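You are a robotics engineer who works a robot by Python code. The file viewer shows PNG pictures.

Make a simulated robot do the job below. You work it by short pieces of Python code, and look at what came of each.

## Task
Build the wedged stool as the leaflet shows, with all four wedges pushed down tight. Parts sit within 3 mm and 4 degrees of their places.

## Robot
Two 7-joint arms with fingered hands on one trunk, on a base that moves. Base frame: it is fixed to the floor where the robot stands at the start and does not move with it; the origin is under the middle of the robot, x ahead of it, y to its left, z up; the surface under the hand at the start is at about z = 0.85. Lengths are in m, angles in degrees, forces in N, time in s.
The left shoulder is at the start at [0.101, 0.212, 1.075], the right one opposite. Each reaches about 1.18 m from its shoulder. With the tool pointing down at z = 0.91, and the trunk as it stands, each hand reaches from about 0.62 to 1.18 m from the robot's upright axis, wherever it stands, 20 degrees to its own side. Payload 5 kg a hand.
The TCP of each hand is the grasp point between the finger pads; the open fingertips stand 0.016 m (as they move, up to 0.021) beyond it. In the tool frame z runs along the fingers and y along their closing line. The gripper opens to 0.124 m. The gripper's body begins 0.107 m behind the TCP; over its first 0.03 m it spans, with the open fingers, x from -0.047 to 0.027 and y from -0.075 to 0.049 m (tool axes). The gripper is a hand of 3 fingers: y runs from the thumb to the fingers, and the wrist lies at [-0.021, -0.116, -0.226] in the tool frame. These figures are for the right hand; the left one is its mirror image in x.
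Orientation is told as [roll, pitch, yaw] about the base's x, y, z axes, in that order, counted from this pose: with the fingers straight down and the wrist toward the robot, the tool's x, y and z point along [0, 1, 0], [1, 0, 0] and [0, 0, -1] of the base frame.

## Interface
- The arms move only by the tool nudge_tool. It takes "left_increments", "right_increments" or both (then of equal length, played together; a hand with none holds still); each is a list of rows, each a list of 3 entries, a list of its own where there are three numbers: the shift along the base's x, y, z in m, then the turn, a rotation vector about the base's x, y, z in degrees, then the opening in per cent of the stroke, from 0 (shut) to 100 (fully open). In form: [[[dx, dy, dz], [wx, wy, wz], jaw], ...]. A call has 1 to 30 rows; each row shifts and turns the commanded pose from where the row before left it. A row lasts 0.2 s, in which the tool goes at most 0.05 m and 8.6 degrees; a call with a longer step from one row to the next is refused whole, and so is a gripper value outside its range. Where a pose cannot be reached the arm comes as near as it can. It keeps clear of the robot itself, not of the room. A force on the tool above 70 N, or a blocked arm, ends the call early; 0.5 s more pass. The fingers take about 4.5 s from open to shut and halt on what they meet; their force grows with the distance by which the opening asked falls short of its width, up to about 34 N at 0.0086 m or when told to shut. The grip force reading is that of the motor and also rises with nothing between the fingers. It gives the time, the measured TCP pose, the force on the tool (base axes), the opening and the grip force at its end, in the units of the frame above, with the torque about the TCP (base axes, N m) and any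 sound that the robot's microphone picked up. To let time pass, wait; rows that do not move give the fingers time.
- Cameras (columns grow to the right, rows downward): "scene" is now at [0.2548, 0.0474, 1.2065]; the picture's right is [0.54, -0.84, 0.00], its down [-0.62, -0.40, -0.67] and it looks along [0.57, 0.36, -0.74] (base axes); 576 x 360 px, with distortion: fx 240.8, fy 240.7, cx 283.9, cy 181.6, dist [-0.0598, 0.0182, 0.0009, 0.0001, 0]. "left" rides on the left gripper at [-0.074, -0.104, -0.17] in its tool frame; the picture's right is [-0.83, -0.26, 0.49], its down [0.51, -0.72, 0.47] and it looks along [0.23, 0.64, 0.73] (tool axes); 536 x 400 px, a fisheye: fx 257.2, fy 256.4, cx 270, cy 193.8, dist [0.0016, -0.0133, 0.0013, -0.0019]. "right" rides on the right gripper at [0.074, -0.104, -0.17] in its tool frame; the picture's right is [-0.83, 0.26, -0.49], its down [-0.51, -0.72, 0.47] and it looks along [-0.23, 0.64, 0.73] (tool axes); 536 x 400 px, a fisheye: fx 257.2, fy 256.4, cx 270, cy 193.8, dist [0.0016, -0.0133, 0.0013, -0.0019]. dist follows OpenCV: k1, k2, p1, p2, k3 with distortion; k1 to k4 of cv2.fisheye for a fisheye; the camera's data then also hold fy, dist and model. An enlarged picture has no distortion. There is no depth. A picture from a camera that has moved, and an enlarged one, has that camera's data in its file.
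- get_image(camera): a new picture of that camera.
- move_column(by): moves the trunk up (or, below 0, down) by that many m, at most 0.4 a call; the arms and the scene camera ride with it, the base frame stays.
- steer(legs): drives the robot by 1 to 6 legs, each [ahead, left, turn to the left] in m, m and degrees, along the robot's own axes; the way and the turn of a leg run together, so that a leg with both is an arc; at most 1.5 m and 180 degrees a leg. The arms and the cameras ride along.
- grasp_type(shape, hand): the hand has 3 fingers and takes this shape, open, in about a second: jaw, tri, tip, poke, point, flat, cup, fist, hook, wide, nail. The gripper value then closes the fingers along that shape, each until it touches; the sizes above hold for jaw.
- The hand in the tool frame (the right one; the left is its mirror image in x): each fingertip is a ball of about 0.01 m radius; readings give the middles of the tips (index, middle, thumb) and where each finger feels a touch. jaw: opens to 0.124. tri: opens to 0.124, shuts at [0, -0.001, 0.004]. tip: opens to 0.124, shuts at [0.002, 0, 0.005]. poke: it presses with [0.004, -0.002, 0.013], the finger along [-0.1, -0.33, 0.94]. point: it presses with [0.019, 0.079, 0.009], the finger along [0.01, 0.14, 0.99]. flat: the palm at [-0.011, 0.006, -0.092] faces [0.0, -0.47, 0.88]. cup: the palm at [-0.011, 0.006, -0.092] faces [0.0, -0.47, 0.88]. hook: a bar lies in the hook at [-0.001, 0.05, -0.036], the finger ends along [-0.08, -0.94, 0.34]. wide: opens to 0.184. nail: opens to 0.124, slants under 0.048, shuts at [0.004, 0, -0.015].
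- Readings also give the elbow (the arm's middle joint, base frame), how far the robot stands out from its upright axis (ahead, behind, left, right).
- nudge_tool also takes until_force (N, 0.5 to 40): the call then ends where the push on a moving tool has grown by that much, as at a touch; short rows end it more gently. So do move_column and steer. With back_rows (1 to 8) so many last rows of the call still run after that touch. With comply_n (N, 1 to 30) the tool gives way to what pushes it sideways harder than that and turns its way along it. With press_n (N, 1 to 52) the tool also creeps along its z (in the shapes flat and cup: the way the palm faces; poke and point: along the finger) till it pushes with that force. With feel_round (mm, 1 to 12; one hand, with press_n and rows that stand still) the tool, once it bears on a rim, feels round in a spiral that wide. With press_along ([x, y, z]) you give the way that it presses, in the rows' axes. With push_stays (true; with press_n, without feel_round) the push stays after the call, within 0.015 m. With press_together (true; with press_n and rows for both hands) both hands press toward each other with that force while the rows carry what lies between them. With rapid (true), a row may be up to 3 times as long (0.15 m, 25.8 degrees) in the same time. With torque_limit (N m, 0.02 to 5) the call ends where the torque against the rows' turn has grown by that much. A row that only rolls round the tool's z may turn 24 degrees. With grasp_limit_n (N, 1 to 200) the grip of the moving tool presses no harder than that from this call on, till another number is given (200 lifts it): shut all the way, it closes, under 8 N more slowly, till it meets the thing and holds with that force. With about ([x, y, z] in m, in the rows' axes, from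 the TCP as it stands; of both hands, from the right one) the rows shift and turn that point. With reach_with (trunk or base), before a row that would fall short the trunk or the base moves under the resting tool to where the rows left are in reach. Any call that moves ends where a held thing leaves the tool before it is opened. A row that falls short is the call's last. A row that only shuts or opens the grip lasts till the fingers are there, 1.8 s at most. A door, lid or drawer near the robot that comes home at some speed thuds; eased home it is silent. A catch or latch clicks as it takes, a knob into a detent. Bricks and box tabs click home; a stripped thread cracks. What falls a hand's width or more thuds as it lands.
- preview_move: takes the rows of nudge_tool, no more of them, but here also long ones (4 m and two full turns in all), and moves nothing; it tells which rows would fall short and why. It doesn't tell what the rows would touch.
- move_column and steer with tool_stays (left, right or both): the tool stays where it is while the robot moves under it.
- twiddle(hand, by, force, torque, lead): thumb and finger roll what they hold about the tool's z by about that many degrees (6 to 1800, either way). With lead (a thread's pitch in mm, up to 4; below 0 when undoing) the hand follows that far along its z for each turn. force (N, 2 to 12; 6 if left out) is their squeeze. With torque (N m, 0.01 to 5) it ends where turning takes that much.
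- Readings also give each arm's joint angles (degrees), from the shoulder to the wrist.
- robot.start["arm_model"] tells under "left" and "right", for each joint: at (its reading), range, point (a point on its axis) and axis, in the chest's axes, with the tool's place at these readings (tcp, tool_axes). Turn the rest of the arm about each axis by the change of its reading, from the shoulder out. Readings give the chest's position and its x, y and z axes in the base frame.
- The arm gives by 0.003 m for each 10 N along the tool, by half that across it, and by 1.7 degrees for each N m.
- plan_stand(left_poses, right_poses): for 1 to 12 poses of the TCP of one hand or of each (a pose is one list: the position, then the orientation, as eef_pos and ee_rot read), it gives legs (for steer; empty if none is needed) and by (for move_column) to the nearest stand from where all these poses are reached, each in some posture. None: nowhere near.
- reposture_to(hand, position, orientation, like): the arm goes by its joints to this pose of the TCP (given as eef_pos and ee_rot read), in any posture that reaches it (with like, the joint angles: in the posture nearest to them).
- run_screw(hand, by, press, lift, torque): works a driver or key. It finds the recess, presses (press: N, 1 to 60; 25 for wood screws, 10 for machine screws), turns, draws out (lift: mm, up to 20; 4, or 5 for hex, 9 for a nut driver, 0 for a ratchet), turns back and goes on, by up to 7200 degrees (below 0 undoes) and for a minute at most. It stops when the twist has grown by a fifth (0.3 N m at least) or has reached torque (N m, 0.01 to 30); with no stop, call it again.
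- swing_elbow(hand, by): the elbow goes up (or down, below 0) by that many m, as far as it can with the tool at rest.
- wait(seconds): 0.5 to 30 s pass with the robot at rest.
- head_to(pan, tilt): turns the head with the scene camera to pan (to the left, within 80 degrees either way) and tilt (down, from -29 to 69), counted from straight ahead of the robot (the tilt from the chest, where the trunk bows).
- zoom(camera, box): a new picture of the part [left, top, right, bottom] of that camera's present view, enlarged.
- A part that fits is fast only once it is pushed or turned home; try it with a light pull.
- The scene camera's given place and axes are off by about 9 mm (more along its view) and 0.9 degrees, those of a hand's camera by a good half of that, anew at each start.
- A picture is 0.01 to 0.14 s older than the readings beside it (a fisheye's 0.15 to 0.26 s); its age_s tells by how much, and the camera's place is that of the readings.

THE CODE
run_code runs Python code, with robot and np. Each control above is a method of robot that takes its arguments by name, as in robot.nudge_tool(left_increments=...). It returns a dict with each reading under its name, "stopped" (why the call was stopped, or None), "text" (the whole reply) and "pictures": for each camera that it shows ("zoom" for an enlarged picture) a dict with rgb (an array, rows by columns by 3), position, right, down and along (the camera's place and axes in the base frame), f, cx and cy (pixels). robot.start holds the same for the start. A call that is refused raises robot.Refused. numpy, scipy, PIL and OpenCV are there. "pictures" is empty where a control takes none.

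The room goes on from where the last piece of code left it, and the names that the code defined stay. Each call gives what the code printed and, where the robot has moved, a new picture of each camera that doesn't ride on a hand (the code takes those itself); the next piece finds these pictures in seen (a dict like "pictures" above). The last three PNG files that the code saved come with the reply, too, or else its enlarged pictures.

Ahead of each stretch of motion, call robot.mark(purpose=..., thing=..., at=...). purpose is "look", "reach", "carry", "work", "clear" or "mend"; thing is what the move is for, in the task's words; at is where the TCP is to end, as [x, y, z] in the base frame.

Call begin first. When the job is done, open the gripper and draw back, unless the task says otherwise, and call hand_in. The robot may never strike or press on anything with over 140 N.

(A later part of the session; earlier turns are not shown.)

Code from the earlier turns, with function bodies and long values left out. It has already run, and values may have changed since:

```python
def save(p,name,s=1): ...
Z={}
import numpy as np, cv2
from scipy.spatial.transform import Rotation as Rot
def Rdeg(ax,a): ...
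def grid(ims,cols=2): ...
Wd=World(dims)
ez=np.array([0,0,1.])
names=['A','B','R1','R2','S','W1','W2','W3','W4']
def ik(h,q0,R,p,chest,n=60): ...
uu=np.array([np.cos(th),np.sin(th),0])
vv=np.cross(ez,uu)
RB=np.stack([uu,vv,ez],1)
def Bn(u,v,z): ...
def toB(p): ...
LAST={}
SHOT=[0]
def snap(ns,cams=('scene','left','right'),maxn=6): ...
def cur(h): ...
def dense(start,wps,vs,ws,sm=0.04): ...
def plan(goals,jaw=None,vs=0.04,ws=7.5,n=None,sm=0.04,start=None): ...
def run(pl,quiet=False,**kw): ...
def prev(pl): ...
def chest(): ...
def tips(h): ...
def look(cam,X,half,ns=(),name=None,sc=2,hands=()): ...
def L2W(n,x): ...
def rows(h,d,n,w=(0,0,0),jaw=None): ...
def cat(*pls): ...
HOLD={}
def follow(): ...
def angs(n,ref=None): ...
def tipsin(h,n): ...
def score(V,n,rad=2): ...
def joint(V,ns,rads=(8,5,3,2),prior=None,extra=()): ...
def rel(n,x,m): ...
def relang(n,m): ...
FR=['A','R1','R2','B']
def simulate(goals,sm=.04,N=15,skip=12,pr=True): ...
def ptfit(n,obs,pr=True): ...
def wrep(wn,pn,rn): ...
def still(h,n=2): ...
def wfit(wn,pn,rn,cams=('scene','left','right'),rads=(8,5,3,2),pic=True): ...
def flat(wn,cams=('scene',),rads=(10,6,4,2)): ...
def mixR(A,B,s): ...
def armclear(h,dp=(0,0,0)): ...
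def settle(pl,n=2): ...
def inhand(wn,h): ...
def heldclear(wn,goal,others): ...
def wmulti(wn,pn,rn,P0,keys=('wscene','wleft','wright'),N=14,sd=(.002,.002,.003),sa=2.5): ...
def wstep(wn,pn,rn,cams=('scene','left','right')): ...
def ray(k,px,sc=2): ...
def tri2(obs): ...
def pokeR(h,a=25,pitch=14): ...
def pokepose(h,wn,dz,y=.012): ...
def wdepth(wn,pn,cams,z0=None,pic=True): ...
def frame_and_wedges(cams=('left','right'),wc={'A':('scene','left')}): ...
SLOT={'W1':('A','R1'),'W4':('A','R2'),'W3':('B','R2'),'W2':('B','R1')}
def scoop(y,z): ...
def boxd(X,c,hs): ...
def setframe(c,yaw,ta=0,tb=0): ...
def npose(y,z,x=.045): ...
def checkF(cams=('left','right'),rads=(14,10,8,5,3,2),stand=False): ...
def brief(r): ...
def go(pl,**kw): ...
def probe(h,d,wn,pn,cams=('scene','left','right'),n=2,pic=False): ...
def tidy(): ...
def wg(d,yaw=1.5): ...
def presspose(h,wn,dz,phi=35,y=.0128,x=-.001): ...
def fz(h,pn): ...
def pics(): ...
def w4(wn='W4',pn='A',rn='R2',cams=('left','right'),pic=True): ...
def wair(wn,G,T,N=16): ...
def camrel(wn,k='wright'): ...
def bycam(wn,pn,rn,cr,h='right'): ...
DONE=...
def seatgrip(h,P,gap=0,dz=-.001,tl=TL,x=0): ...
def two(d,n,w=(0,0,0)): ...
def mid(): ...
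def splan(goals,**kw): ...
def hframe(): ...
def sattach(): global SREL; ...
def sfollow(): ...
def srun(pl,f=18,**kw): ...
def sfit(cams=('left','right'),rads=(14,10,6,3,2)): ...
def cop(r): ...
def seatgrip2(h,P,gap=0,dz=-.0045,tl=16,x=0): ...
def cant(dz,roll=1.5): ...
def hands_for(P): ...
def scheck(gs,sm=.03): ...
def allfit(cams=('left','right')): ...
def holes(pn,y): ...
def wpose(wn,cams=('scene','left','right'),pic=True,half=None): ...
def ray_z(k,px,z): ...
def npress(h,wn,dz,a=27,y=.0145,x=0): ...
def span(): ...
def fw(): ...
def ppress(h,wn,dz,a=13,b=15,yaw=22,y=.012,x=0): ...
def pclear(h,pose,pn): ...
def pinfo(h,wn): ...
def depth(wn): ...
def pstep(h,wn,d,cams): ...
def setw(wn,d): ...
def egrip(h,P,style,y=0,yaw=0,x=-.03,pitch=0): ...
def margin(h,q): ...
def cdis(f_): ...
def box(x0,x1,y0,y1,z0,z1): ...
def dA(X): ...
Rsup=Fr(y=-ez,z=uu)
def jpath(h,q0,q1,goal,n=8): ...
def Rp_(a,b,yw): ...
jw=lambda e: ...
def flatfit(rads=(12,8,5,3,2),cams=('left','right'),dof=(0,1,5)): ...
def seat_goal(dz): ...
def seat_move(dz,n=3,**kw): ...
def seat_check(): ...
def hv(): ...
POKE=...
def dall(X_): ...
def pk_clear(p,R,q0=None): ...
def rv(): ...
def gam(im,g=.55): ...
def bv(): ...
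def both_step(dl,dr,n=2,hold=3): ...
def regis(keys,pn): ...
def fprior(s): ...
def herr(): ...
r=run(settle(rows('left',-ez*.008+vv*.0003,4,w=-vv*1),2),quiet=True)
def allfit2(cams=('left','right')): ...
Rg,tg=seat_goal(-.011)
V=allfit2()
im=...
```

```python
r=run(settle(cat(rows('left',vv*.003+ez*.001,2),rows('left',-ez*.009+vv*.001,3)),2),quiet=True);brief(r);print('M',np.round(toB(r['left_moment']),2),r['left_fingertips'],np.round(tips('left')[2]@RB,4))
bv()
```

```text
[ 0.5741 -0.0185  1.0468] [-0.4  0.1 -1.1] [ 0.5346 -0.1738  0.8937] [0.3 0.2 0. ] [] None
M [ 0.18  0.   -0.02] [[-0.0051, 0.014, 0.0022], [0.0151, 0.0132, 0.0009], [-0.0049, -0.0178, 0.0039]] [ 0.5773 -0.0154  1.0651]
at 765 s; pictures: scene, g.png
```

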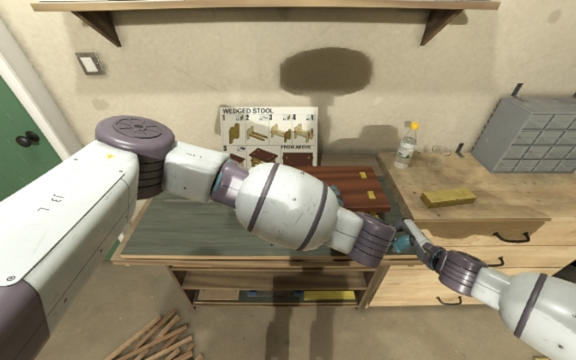

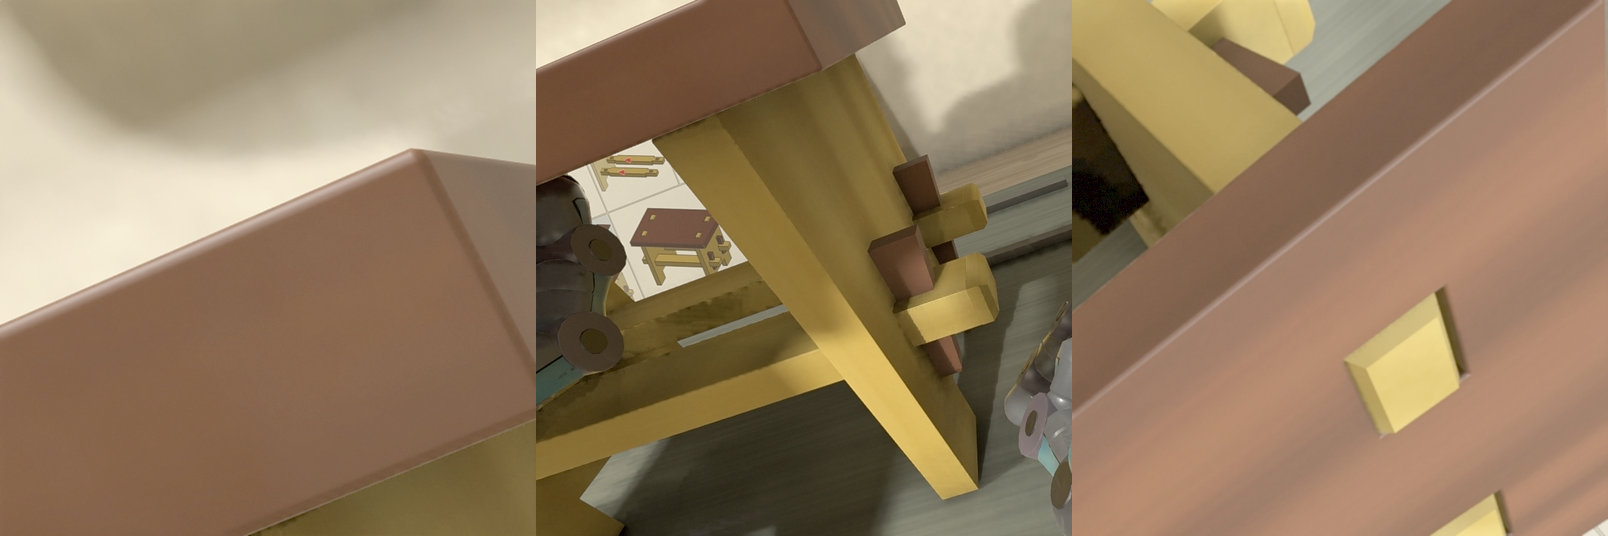

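```python
r=go(settle(rows('left',-ez*.008,2,w=-uu*3),2),quiet=True);brief(r);print(np.round(tips('left')[2]@RB,4))
robot.mark(purpose='clear',thing='seat',at=Bn(.42,.17,.98).tolist())
r=run(cat(rows('left',ez*.008,2),rows('left',ez*.002,1,jaw=40),rows('left',[0,0,0],1,jaw=40)),quiet=True);print(r['stopped'],r['left_finger_gap'],r['left_contact_force'])
if r['left_finger_gap']<.04:
    r=run(rows('left',[0,0,0],1,jaw=40),quiet=True);print(r['stopped'],r['left_finger_gap'],r['left_contact_force'])
Wd.obj['S']=seat_goal(-.02);print(np.round(tipsin('left','S'),4),r.get('left_touch'));HOLD.pop('S',None)
p,R=cur('left');WL=[(p-uu*.10,R),(Bn(.445,.03,1.04),R),(Bn(.42,.17,.98),Rsup)]
simulate({'left':WL},N=20,sm=.03);pl=plan({'left':WL},vs=.03,sm=.03);prev(pl)
```

```text
[ 0.576  -0.0208  1.0445] [-0.1  0.5 13.2] [ 0.5346 -0.1735  0.8924] [0.7 0.1 0.5] [] None
[ 0.5798 -0.0176  1.0648]
None 0.0225 [-0.9, -0.2, -1.3]
None 0.051 [-1.1, 0.3, 0.6]
[[-0.0246  0.0104 -0.0368]
 [-0.0267 -0.0126 -0.0356]
 [-0.0297  0.0007  0.0356]] None
L err 0.000 fingers 0.051 arm 0.081 table 0.130 leaflet 0.353 | R err 0.000 fingers 0.017 arm 0.058 table 0.055 leaflet 0.345 | hands 0.114 {'left': [91, 28, -125, 135, 7, -98, -58], 'right': [22, 66, -42, 111, 1, -19, 121]}
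13 rows: every row is in reach
left fingertips at the last pose, as now bent (base frame): [[0.377, 0.265, 0.944], [0.382, 0.242, 0.945], [0.377, 0.257, 1.016]]
at 767 s; pictures: scene
```

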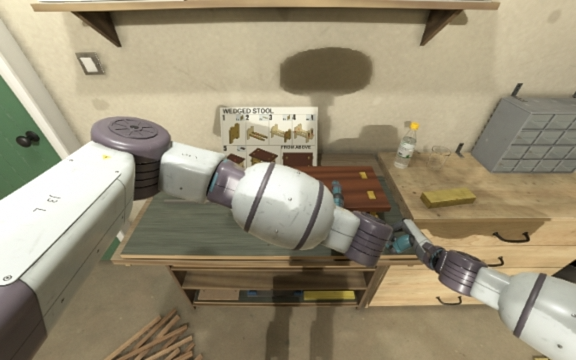

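```python
WL=[(p-uu*.10,R),(Bn(.445,.03,1.04),R),(Bn(.42,.22,.97),Rsup)];pl=plan({'left':WL},vs=.032,sm=.03)
robot.mark(purpose='clear',thing='seat',at=WL[-1][0].tolist())
r=run(pl);print(r['robot x, y, heading'])
V=snap(FR+['S'],('scene',),maxn=9);Wd.fit([(V,names)],[('obj',n) for n in FR+['S']],rads=(20,14,10,6,3),prior=fprior)
for w,d in (('W1',47),('W4',47),('W2',48.6),('W3',48.3)): setw(w,d)
V=allfit2()
im=wpose('W1',('scene','left'),pic=False)+wpose('W4',('left',),pic=False)+wpose('W2',('right',),pic=False,half={'right':56})+wpose('W3',('right',),pic=False,half={'right':36})
save(grid([gam(i,.7) for i in im],3),'g.png')
```

```text
left uvz [0.4186 0.2201 0.9677] rot [-112.8, 89.8, 79.7] F [-0.3  0.5  0.2] M [-0.01 -0.02 -0.01] gap 0.0499 gf 0.0 q [90.4, 34.7, -127.9, 136.9, 1.9, -94.5, -59.7] elb [0.33 0.58 1.26]
   | left joints allow a turn about the tool's z of: [50.0, -280.0]
[-0.1196, 0.0961, 12.7]
n 929 med 0.236 in1 0.928
n 5075 med 0.364 in1 0.865
('left', 328) [ 0.   0.6  0.4  0.9  1.5 -0. ]
('right', 328) [ 0.5 -0.3 -0.5 -0.5  0.   0.8]
A [0.6072 0.0924 0.8702] [-0.08 -0.07  0.16] B [ 0.6081 -0.128   0.8702] [-0.56 -0.08  0.12] S [ 0.6073 -0.0169  1.0488] [-0.12 -0.14  0.19] R1,R2 vs A [ 0.06 -0.13  0.04] [0.03 0.07 0.04]
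tenon spacing mm [np.float64(218.9), np.float64(219.0)]
A [array([ 0. , -0.4, 20.7]), array([ 0. , -0.5, 20.6])]
B [array([ 0.1,  0.8, 20.2]), array([ 0.1,  0.6, 20.1])]
W1 tip edge vs slot mm [ -0.4  -0.1 -44.9] head [ 0.3 -0.2 25.1] ang [0.01 0.55 0.21]
W4 tip edge vs slot mm [ -0.7   0.  -44.8] head [ 0.8 -0.  25.2] ang [0.07 1.24 0.43]
W2 tip edge vs slot mm [  0.7  -0.3 -47.2] head [-0.7 -0.2 22.8] ang [-0.09 -1.14 -0.09]
W3 tip edge vs slot mm [ -0.8  -0.3 -45.1] head [ 0.6 -0.2 24.9] ang [-0.07  1.16 -0.28]
at 771 s; pictures: scene, g.png
```

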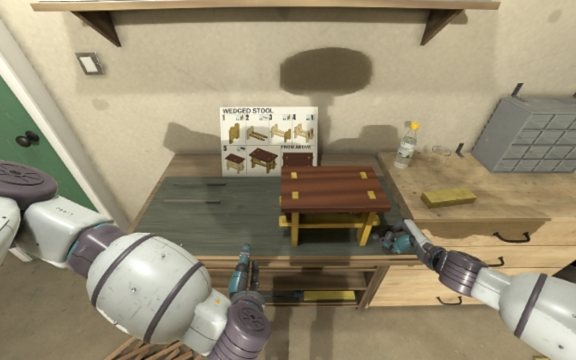

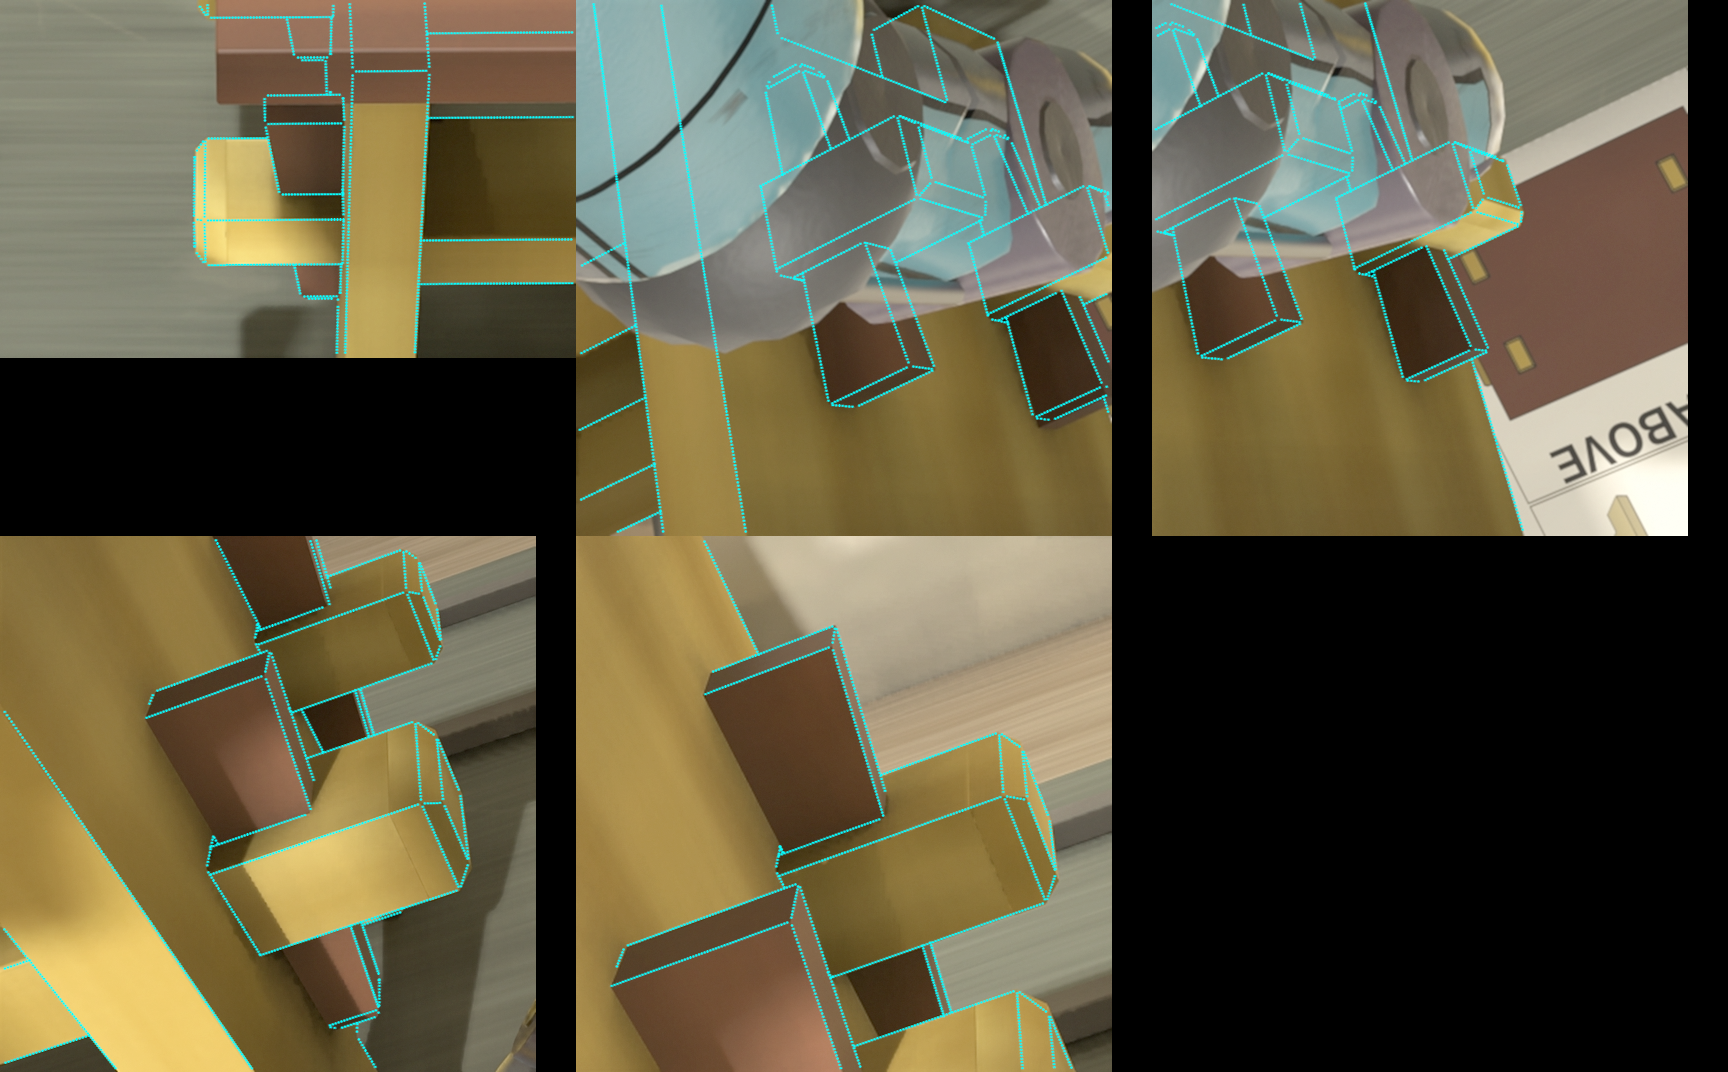

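```python
JAWS=[([.0153,.0705,.0048],.0097),([.016,.068,-.02],.013),([.018,.058,-.048],.014),([.021,.04,-.088],.016),([-.0085,.0691,.0055],.01),([-.011,.068,-.02],.013),([-.013,.058,-.048],.014),([-.017,.036,-.09],.016),([0,-.072,.002],.011),([0,-.07,-.024],.014),([-.002,-.06,-.06],.017),([-.004,-.045,-.095],.022),([.008,.01,-.11],.032),([.012,-.03,-.13],.035),([.021,-.07,-.165],.04),([.021,-.116,-.226],.069),([-.078,-.11,-.178],.025)]
HM={'left':JAWS,'right':POKE}
def hclear(h,p,R,k=1): return round(float(min(dall(p+R@np.array(c))-rad for c,rad in HM[h][k:])),4)
def upress(h,wn,R,dz,y=.0125): return L2W(wn,[0,y,.07])+ez*(.0097+dz)-R@np.array(HM[h][0][0]),R
for th in (10,20,30):
    for yw in (-25,-35,-50):
        R=Rdeg(ez,yw)@Rdeg(vv,th)@Rsup;o=[hclear('left',*upress('left',w,R,dz)) for w in ('W4','W1') for dz in (.005,-.007)];q,e,P_=ik('left',LAST['left_joint angles'],R,upress('left','W4',R,0)[0],chest(),15);print('L',th,yw,o,round(e,3),np.round(q))
for a_ in (50,58,65):
    for b_,yw in ((8,-18),(8,0),(0,10)):
        R=Rdeg(ez,yw)@Rp_(a_,b_,0);o=[hclear('right',*upress('right',w,R,dz)) for w in ('W3','W2') for dz in (.005,-.007)];q,e,P_=ik('right',LAST['right_joint angles'],R,upress('right','W3',R,0)[0],chest(),15);print('R',a_,b_,yw,o,round(e,3),np.round(q))
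```

```text
L 10 -25 [-0.0036, -0.0014, 0.0063, 0.0052] 0.0 [ 111.   33. -121.  111.   40.  -45.  -98.]
L 10 -35 [0.0077, 0.0052, 0.0076, 0.0052] 0.0 [ 117.   32. -129.  110.   42.  -31. -104.]
L 10 -50 [0.0122, 0.0046, 0.0121, 0.0046] 0.0 [ 126.   27. -144.  105.   39.   -9. -105.]
L 20 -25 [-0.0074, -0.0076, -0.002, 0.0052] 0.0 [ 114.   29. -121.  106.   61.  -45. -112.]
L 20 -35 [-0.001, 0.0045, -0.0011, 0.0052] 0.0 [ 120.   28. -130.  104.   68.  -33. -123.]
L 20 -50 [0.0045, 0.0059, 0.0044, 0.0059] 0.0 [ 129.   21. -145.  101.   98.  -13. -158.]
L 30 -25 [-0.0094, -0.012, -0.0094, -0.0044] 0.0 [ 115.   26. -119.   98.   79.  -50. -127.]
L 30 -35 [-0.0091, -0.0021, -0.0092, -0.0009] 0.0 [ 119.   25. -126.   98.   87.  -42. -140.]
L 30 -50 [-0.0034, 0.0052, -0.0035, 0.0051] 0.0 [ 124.   22. -135.   96.  106.  -32. -168.]
R 50 8 -18 [-0.0153, -0.0037, -0.002, 0.0072] 0.0 [ 51.  65. -58. 106.  25. -25. 107.]
R 50 8 0 [-0.0035, 0.0076, -0.0016, 0.0077] 0.0 [ 101.   63. -121.   96.   50.    5.   94.]
R 50 0 10 [-0.0004, 0.0069, 0.0008, 0.0071] 0.0 [ 116.   50. -147.   84.   32.   30.  119.]
R 58 8 -18 [-0.0074, 0.0034, 0.0014, 0.0067] 0.0 [ 44.  64. -53. 104.  21. -17. 113.]
R 58 8 0 [0.0012, 0.0065, 0.003, 0.0066] 0.0 [  89.   65. -109.   93.   31.   11.  114.]
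R 58 0 10 [0.0055, 0.0057, 0.0068, 0.0059] 0.0 [ 105.   55. -131.   80.   20.   34.  129.]
R 65 8 -18 [-0.0004, 0.0058, 0.0048, 0.0058] 0.0 [ 38.  62. -47. 102.  17. -11. 118.]
R 65 8 0 [0.0058, 0.0056, 0.0075, 0.0057] 0.0 [ 78.  65. -95.  91.  23.  15. 122.]
R 65 0 10 [0.0107, 0.0048, 0.0119, 0.0049] 0.0 [  94.   57. -117.   77.   15.   39.  135.]
at 771 s; pictures: none, as the robot has not moved
```

```python
RU={'left':Rdeg(ez,-38)@Rdeg(vv,10)@Rsup,'right':Rp_(64,6,0)}
GL=upress('left','W4',RU['left'],.005,y=.014);GR=upress('right','W3',RU['right'],.005,y=.014)
pr_,Rr=cur('right')
goals={'left':[(GL[0]+vv*.06-uu*.04,mixR(Rsup,GL[1],.95)),(GL[0]+vv*.02-uu*.005,GL[1]),GL],'right':[(pr_-vv*.04+ez*.02,mixR(Rr,GR[1],.2)),(GR[0]-vv*.055-uu*.03,mixR(Rr,GR[1],.95)),(GR[0]-vv*.02,GR[1]),GR]}
def pathclear(goals,vs=.02):
    ok=True
    for h,W in goals.items():
        c_,X_,sl_=dense(cur(h),W,vs,7.5,.04);o=[hclear(h,X_[int(s*400)],sl_(s).as_matrix(),0) for s in np.linspace(0,1,21)];print(h,o);ok&=min(o[2:])>.002
    return ok
ok=pathclear(goals);simulate(goals);pl=plan(goals,vs=.02,jaw={'left':100});prev(pl)
if ok:
    robot.mark(purpose='reach',thing='wedges',at=GL[0].tolist())
    r=run(settle(pl,2));print(r['left_fingertips'],r['right_fingertips']);V=allfit2()
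    print(np.round(tipsin('left','W4')[1],4),np.round(tipsin('right','W3')[0],4))
    im=[look('left',L2W('W4',[0,.01,.07]),36,DONE,sc=1,hands=('left',)),look('right',L2W('W3',[0,.01,.07]),40,DONE,sc=1,hands=('right',))];save(grid([gam(i,.7) for i in im],2),'g.png')
```

```text
left [0.1153, 0.1031, 0.0916, 0.0811, 0.0724, 0.066, 0.0625, 0.0528, 0.0444, 0.038, 0.0347, 0.0343, 0.0349, 0.0376, 0.0439, 0.0477, 0.0406, 0.0298, 0.0169, 0.0069, 0.0044]
right [0.0182, 0.0213, 0.0259, 0.0306, 0.0307, 0.0281, 0.0252, 0.0236, 0.0232, 0.0229, 0.0248, 0.0299, 0.0374, 0.0407, 0.0403, 0.0374, 0.0286, 0.0193, 0.0115, 0.0056, 0.0043]
L err 0.000 fingers 0.012 arm 0.053 table 0.124 leaflet 0.284 | R err 0.000 fingers 0.020 arm 0.064 table 0.056 leaflet 0.292 | hands 0.260 {'left': [123, 29, -136, 109, 39, -24, -99], 'right': [76, 65, -92, 90, 8, 16, 137]}
18 rows: every row is in reach
left fingertips at the last pose, as now bent (base frame): [[0.629, 0.271, 1.035], [0.618, 0.249, 1.035], [0.636, 0.26, 1.105]]
right fingertips at the last pose, as now bent (base frame): [[0.67, -0.006, 1.001], [0.671, -0.069, 1.011], [0.668, -0.053, 1.028]]
left uvz [0.6666 0.123  1.0697] rot [0.5, 80.0, 155.1] F [0.7 0.3 0.3] M [-0.   -0.01 -0.02] gap 0.1174 gf 0.2 q [115.1, 34.6, -125.8, 109.1, 46.6, -30.2, -113.4] elb [0.33 0.58 1.44]
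right uvz [ 0.6511 -0.155   0.9982] rot [63.9, -2.6, 6.6] F [-0.9 -0.7 -0.1] M [ 0.    0.   -0.02] gap 0.0 gf 0.0 q [76.1, 64.9, -91.9, 90.1, 6.3, 15.6, 137.8] elb [ 0.14 -0.51  1.26]
   | left_mean force: [-0.11, -0.09, -0.08]
   | right_mean force: [0.28, 0.03, -0.07]
   | left joints allow a turn about the tool's z of: [140.0, -20.0]
   | right joints allow a turn about the tool's z of: [30.0, -340.0]
[[-0.0088, 0.0696, 0.0044], [0.0161, 0.0702, 0.005], [0.0002, -0.072, 0.0021]] [[0.0052, 0.0013, 0.0034], [-0.0121, -0.0044, -0.057], [0.0089, -0.0043, -0.0496]]
n 3487 med 0.293 in1 0.899
('left', 333) [ 0.3  0.8 -0.2  1.8  3.3  0.8]
('right', 333) [ 0.5 -0.9 -0.7 -2.7  0.1 -1.3]
A [0.6068 0.093  0.8702] [ 0.01 -0.04  0.52] B [ 0.6079 -0.128   0.8702] [-0.57 -0.09  0.15] S [ 0.6068 -0.0166  1.0493] [-0.08 -0.09  0.24] R1,R2 vs A [ 0.    0.28 -0.24] [-0.06 -0.47 -0.24]
tenon spacing mm [np.float64(218.9), np.float64(219.5)]
A [array([ 0.4, -0.7, 20.1]), array([ 0.4, -0.2, 20. ])]
B [array([ 0.4,  0.5, 19.7]), array([ 0.4,  0.4, 19.7])]
[-0.0016  0.0123  0.0863] [-0.0013  0.0144  0.088 ]
at 781 s; pictures: scene, g.png
```

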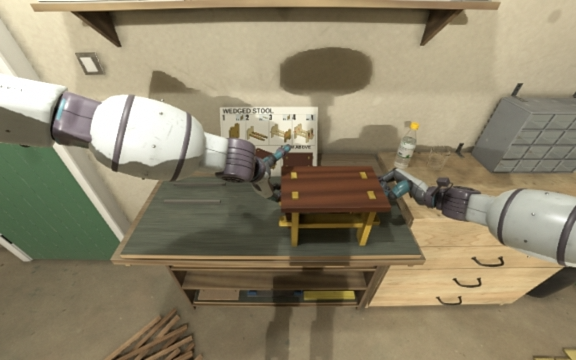

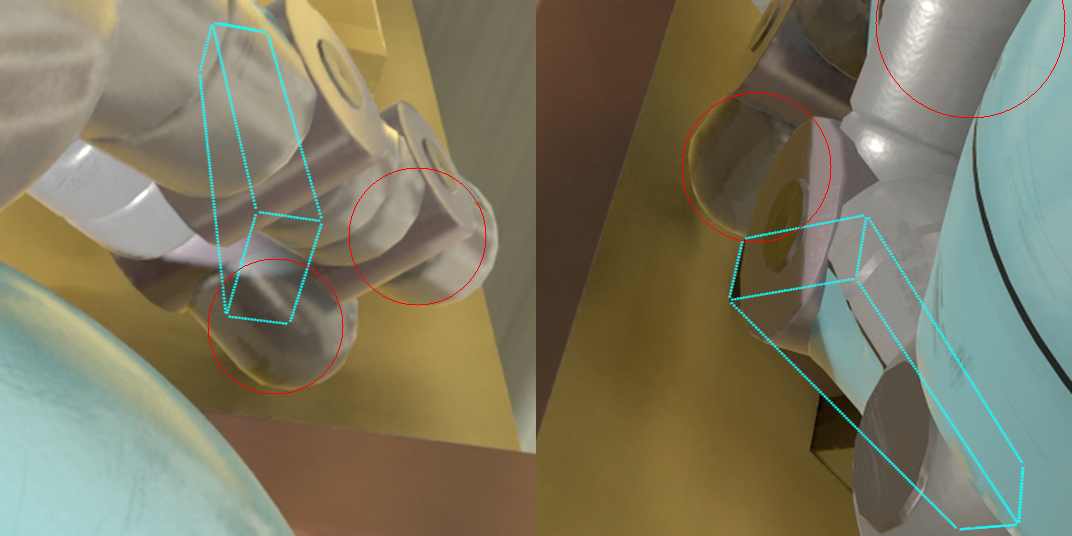

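```python
TI={'left':1,'right':0}
def tstate(h,wn):
    r=LAST;t=tipsin(h,wn)[TI[h]];tc=(r.get(h+'_touch') or [None]*3) if any(l.startswith(h+'_touch') for l in r['text'].split('\n')) else [None]*3;p,R=cur(h)
    cs=[np.round((p+R@np.array(c)-Wd.obj[wn][1])@Wd.obj[wn][0],4).tolist() if c is not None else None for c in tc]
    F=np.array(r[h+'_mean force'])@RB;print(h,wn,'tip',np.round(t,4),'F',np.round(F,1),'touch',cs);return t[2],F[2]
def press2(WN,first,fmax=6.5,zmin=.0745,steps=3):
    d=dict(first);tots={h:0 for h in WN}
    for i in range(steps):
        pl={}
        for h in WN: pl.update(rows(h,d[h],3 if i==0 else 1));tots[h]-=d[h][2]
        r=go(settle(pl,3),quiet=True);more=False
        for h,wn in WN.items():
            z,F=tstate(h,wn);on=F<fmax and z>zmin;d[h]=-ez*.0025*on;more|=on
        if not more: break
    return tots
robot.mark(purpose='work',thing='wedges',at=(cur('left')[0]-ez*.014).tolist())
tots=press2({'left':'W4','right':'W3'},{'left':-ez*.0105+uu*.0005,'right':-ez*.0125+vv*.0015-uu*.001},steps=2);print(tots)
```

```text
left W4 tip [0.0002 0.0114 0.0814] F [-0.9  0.3  7.1] touch [None, [-0.0048, 0.018, 0.0699], None]
right W3 tip [-0.      0.0119  0.0785] F [2.5 0.  6.9] touch [[-0.0009, 0.0112, 0.0696], None, None]
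{'left': np.float64(0.0105), 'right': np.float64(0.0125)}
at 783 s; pictures: scene
```

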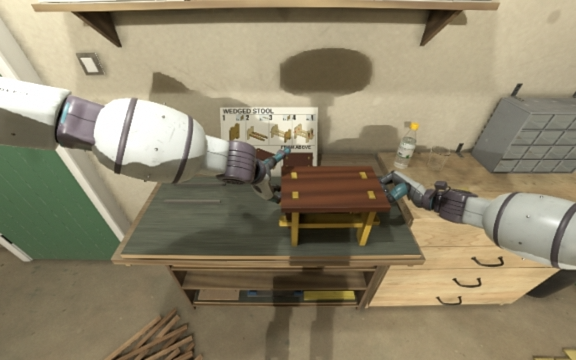

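```python
t2=press2({'left':'W4','right':'W3'},{'left':-ez*.0035,'right':-ez*.003+uu*.0007},steps=1)
for h in tots: tots[h]+=t2[h]
im=[look('left',L2W('W4',[0,.01,.05]),50,DONE,sc=1),look('right',L2W('W3',[0,.01,.05]),50,DONE,sc=1),look('scene',L2W('A',[0,.02,.06]),24,DONE,sc=1)];save(grid([gam(i,.7) for i in im],3),'g.png')
```

```text
left W4 tip [0.0003 0.012  0.0798] F [ 0.1 -0.2 16. ] touch [None, [-0.0059, 0.017, 0.0686], None]
right W3 tip [0.0005 0.011  0.0772] F [2.3 0.5 9.8] touch [[-0.0007, 0.0099, 0.0703], None, None]
at 787 s; pictures: scene, g.png
```

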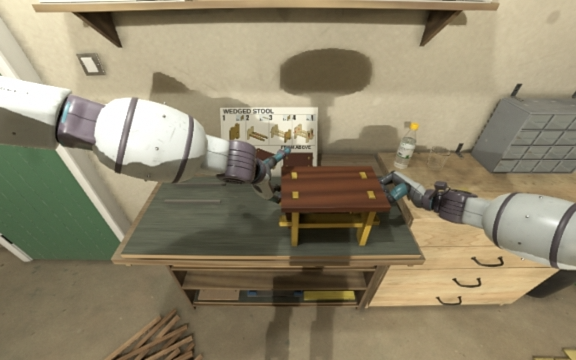

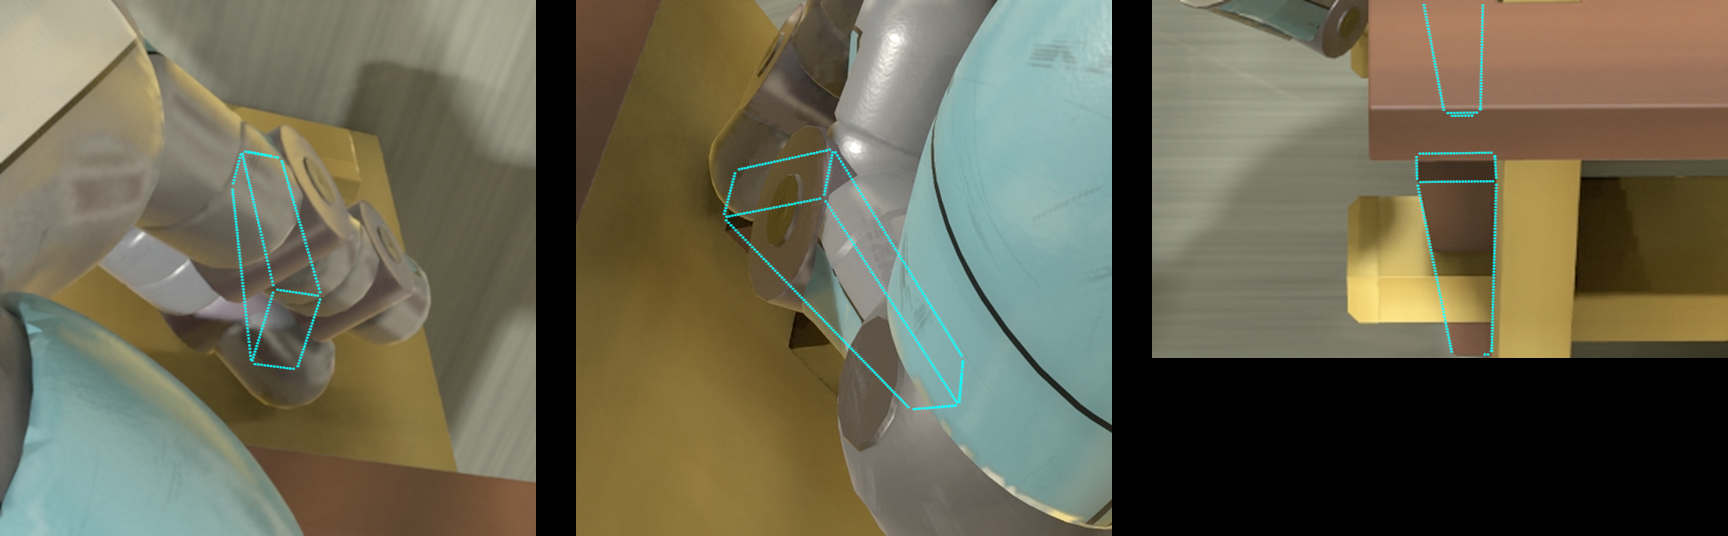

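```python
GL=upress('left','W1',RU['left'],.005,y=.013);GR=upress('right','W2',RU['right'],.005,y=.0135)
GL=(GL[0]+uu*.002,GL[1])
pl_,Rl=cur('left');pr_,Rr=cur('right')
r=go({**rows('left',ez*.009,2),**rows('right',ez*.007,2)},quiet=True)
pl_,Rl=cur('left');pr_,Rr=cur('right')
goals={'left':[(pl_+ez*.008-uu*.008+vv*.004,Rl),(GL[0]+uu*.02+ez*.004+vv*.004,GL[1]),GL],'right':[(pr_+ez*.008-uu*.008-vv*.004,Rr),(GR[0]+uu*.02+ez*.004-vv*.004,GR[1]),GR]}
ok=pathclear(goals)
robot.mark(purpose='reach',thing='wedges',at=GL[0].tolist())
if ok:
    r=run(settle(plan(goals,vs=.02),2),quiet=True);brief(r);V=allfit2()
    tstate('left','W1');tstate('right','W2')
    im=[look('left',L2W('A',[0,.02,.1]),70,DONE,sc=1,hands=('left',)),look('right',L2W('B',[0,.02,.1]),70,DONE,sc=1,hands=('right',)),look('scene',L2W('A',[-.03,.02,.09]),24,DONE,sc=1,hands=('left',))];save(grid([gam(i,.7) for i in im],3),'g.png')
```

```text
left [0.0032, 0.0052, 0.0066, 0.0069, 0.0069, 0.0069, 0.007, 0.0071, 0.0072, 0.0073, 0.0073, 0.0073, 0.0072, 0.0072, 0.0071, 0.007, 0.0066, 0.0058, 0.005, 0.0041, 0.0032]
right [0.0, 0.0032, 0.0061, 0.007, 0.007, 0.007, 0.0071, 0.0071, 0.0072, 0.0073, 0.0073, 0.0074, 0.0075, 0.0075, 0.0076, 0.0076, 0.0074, 0.0066, 0.0057, 0.0048, 0.0039]
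[0.576  0.1216 1.0678] [-0.2  0.1  1.5] [ 0.5609 -0.1529  0.9924] [ 0.1  0.2 -0. ] [] None
n 4015 med 0.292 in1 0.874
('left', 334) [ 0.  -0.3  0.1  4.1  3.2  2.4]
('right', 334) [ 0.7 -1.2 -1.  -0.4  0.7  0.3]
A [0.6069 0.0927 0.8702] [ 0.67 -0.08  0.2 ] B [ 0.6076 -0.1278  0.8702] [ 0.24 -0.1   0.12] S [ 0.6066 -0.0189  1.0494] [ 0.04 -0.1   0.15] R1,R2 vs A [-0.6   0.36 -0.15] [-0.65 -0.2   0.08]
tenon spacing mm [np.float64(219.0), np.float64(219.2)]
A [array([ 0.4, -0.6, 19.7]), array([ 0.4, -0.6, 19.6])]
B [array([ 0.4,  0.4, 19.8]), array([ 0.4,  0.4, 19.8])]
left W1 tip [-0.0019  0.0141  0.0834] F [-0.2  0.1  1.5] touch [None, [-0.0081, 0.0221, 0.0722], None]
right W2 tip [0.0012 0.0103 0.083 ] F [ 0.1  0.2 -0. ] touch [None, None, None]
at 799 s; pictures: scene, g.png
```

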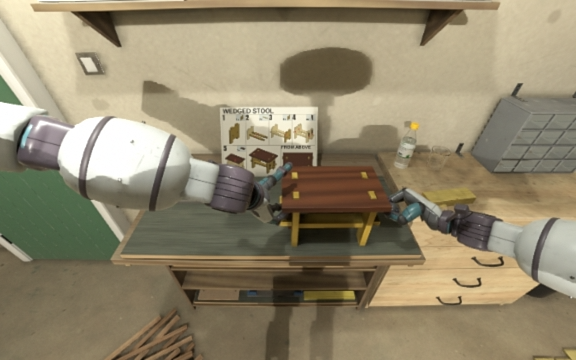

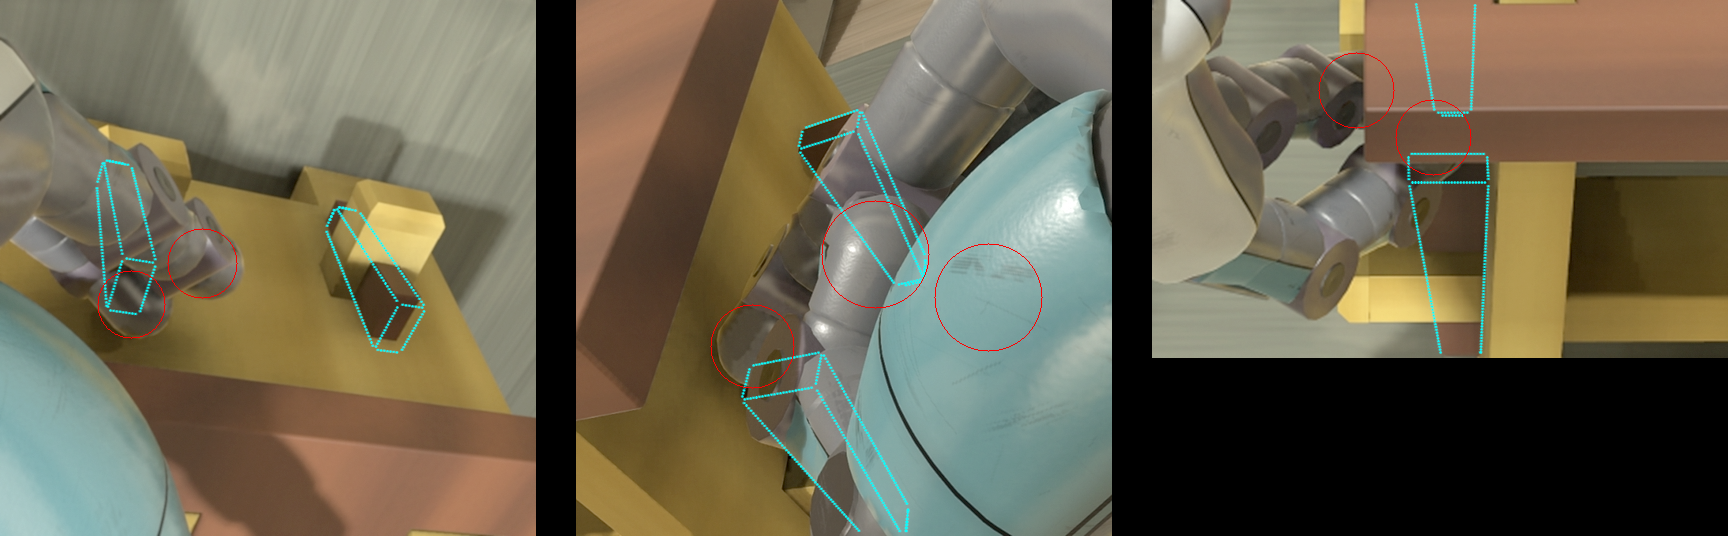

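```python
setw('W4',48);im=wpose('W4',('left',),pic=False);wpose('W1',('scene',),pic=False);setw('W1',44.9)
robot.mark(purpose='work',thing='wedges',at=(cur('left')[0]-ez*.006).tolist())
tots=press2({'left':'W1','right':'W2'},{'left':-ez*.004,'right':-ez*.008-vv*.001+uu*.001},steps=1)
im+=wpose('W1',('scene',),pic=False)+[look('right',L2W('B',[0,.02,.1]),50,DONE,sc=1)];save(grid([gam(i,.7) for i in im],3),'g.png')
```

```text
W4 tip edge vs slot mm [  0.4   0.2 -50.3] head [ 1.  -0.1 19.7] ang [0.26 0.49 0.83]
W1 tip edge vs slot mm [ -3.9   0.1 -40. ] head [ 2.1 -0.2 29.8] ang [0.23 4.92 0.29]
left W1 tip [-0.0001  0.0133  0.0819] F [-0.2 -0.1  6.4] touch [None, [-0.0049, 0.0202, 0.071], None]
right W2 tip [0.0021 0.0107 0.0803] F [-0.2  0.7 13. ] touch [[-0.0029, 0.0059, 0.0705], None, None]
W1 tip edge vs slot mm [ -3.5   0.1 -39.5] head [ 1.8 -0.2 30.3] ang [0.26 4.38 0.25]
at 807 s; pictures: scene, g.png
```

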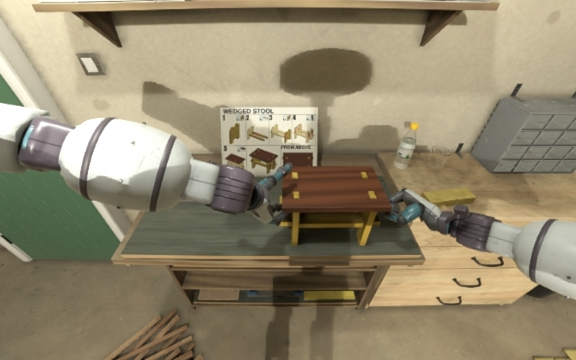

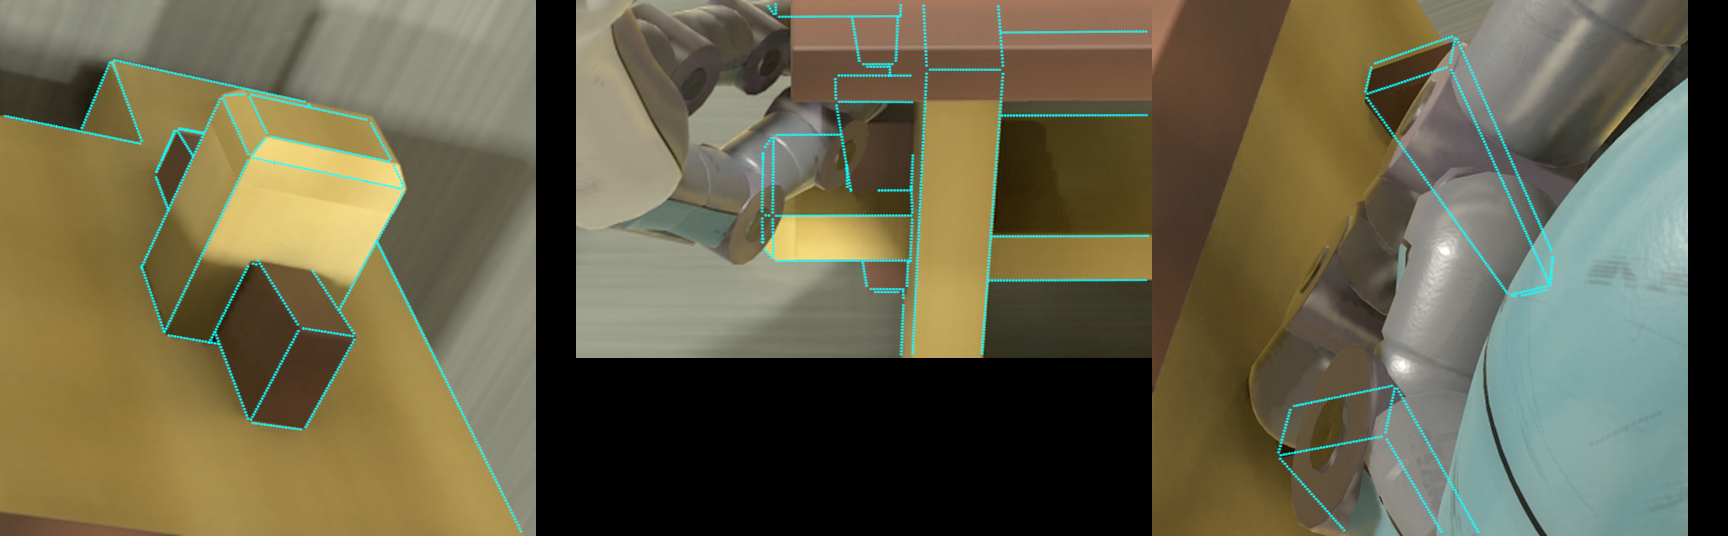

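```python
setw('W1',44.9)
def wd1(wn,c,half,d0=47):
    pn=SLOT[wn][0];look(c,L2W(pn,[rel(SLOT[wn][1],[0,0,0],pn)[0],.02,.085]),half,name='d'+c);regis(['d'+c],pn);V=[Z['d'+c]];best=[];tidy()
    for d in np.arange(d0-4,d0+5.1,1.5):
        setw(wn,d)
        try: Wd.fit([(V,names)],[('obj',wn,(2,))],rads=(5,3,2),verbose=False);best.append((score(V,wn),depth(wn)))
        except Exception: pass
    d=max(best)[1];setw(wn,d);print(wn,c,'depth',round(d,1));return gam(Wd.draw(V[0],FR+DONE+['S'],1),.7)
r=go(settle({**rows('left',-ez*.0038+uu*.0005,2),**rows('right',ez*.011-vv*.002,2)},3),quiet=True);tstate('left','W1');tots['left']+=.0038
save(grid([wd1('W1','scene',24),wd1('W3','right',36)],2),'g.png')
```

```text
left W1 tip [0.0001 0.0126 0.0816] F [-1.5  1.6 15.5] touch [None, [-0.005, 0.02, 0.0716], None]
W1 scene depth 47.9
W3 right depth 45.4
at 814 s; pictures: scene, g.png
```

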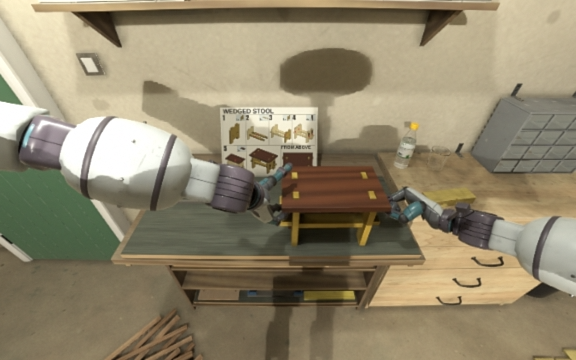

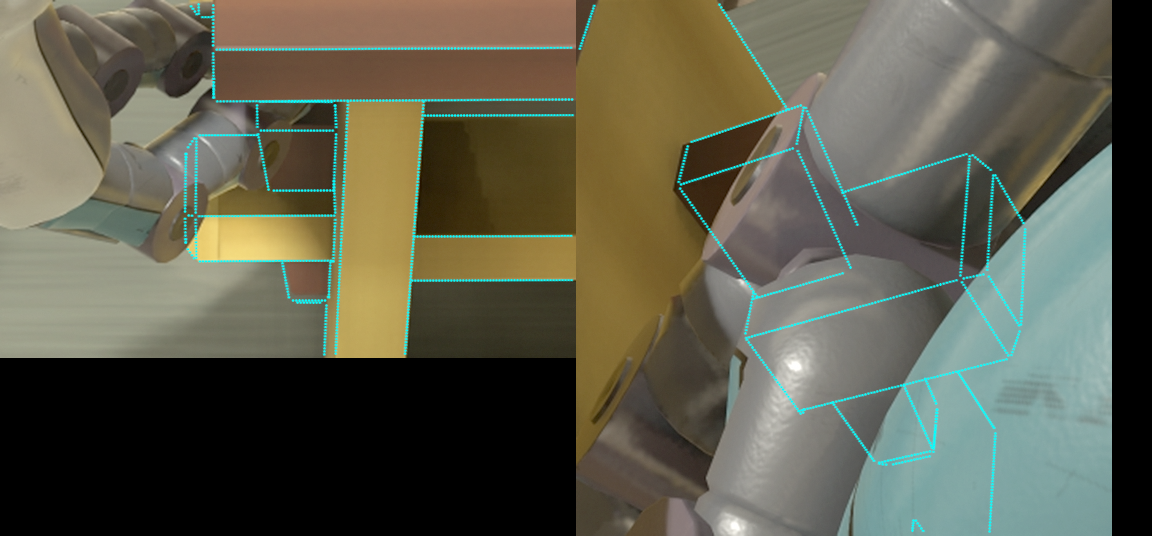

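```python
robot.mark(purpose='clear',thing='wedges',at=(cur('left')[0]+vv*.11-uu*.05).tolist())
pl={**cat(rows('left',ez*.008,1),rows('left',ez*.005+vv*.006,1),rows('left',vv*.015-uu*.006,1),rows('left',vv*.075-uu*.036,3),rows('left',vv*.014-uu*.008,1)),
    **cat(rows('right',-vv*.008,1),rows('right',-vv*.09-uu*.04,5),rows('right',-vv*.008-uu*.004,1))}
r=go(settle(pl,1),quiet=True);brief(r) if 'left_mean force' in r else None
V=allfit2()
im=[wd1('W1','left',36),wd1('W4','left',36,49),wd1('W1','scene',24),wd1('W2','right',44),wd1('W3','right',36)];save(grid(im,3),'g.png')
```

```text
n 4082 med 0.299 in1 0.862
('left', 340) [0.4 0.7 0.  2.5 3.8 2.1]
('right', 340) [ 0.4 -1.  -0.6 -2.2  0.1 -0. ]
A [0.6069 0.0927 0.8702] [ 0.49 -0.09  0.26] B [ 0.6077 -0.1277  0.8702] [ 0.07 -0.13  0.23] S [ 0.6064 -0.0183  1.0495] [ 0.05 -0.04  0.17] R1,R2 vs A [-0.46  0.52 -0.19] [-0.53  0.22 -0.05]
tenon spacing mm [np.float64(219.0), np.float64(219.0)]
A [array([ 0.5, -0.8, 19.6]), array([ 0.5, -0.6, 19.7])]
B [array([ 0.6,  0.3, 19.7]), array([ 0.6,  0.4, 19.9])]
W1 left depth 46.0
W4 left depth 56.2
W1 scene depth 45.7
W2 right depth 45.6
W3 right depth 44.9
at 827 s; pictures: scene, g.png
```

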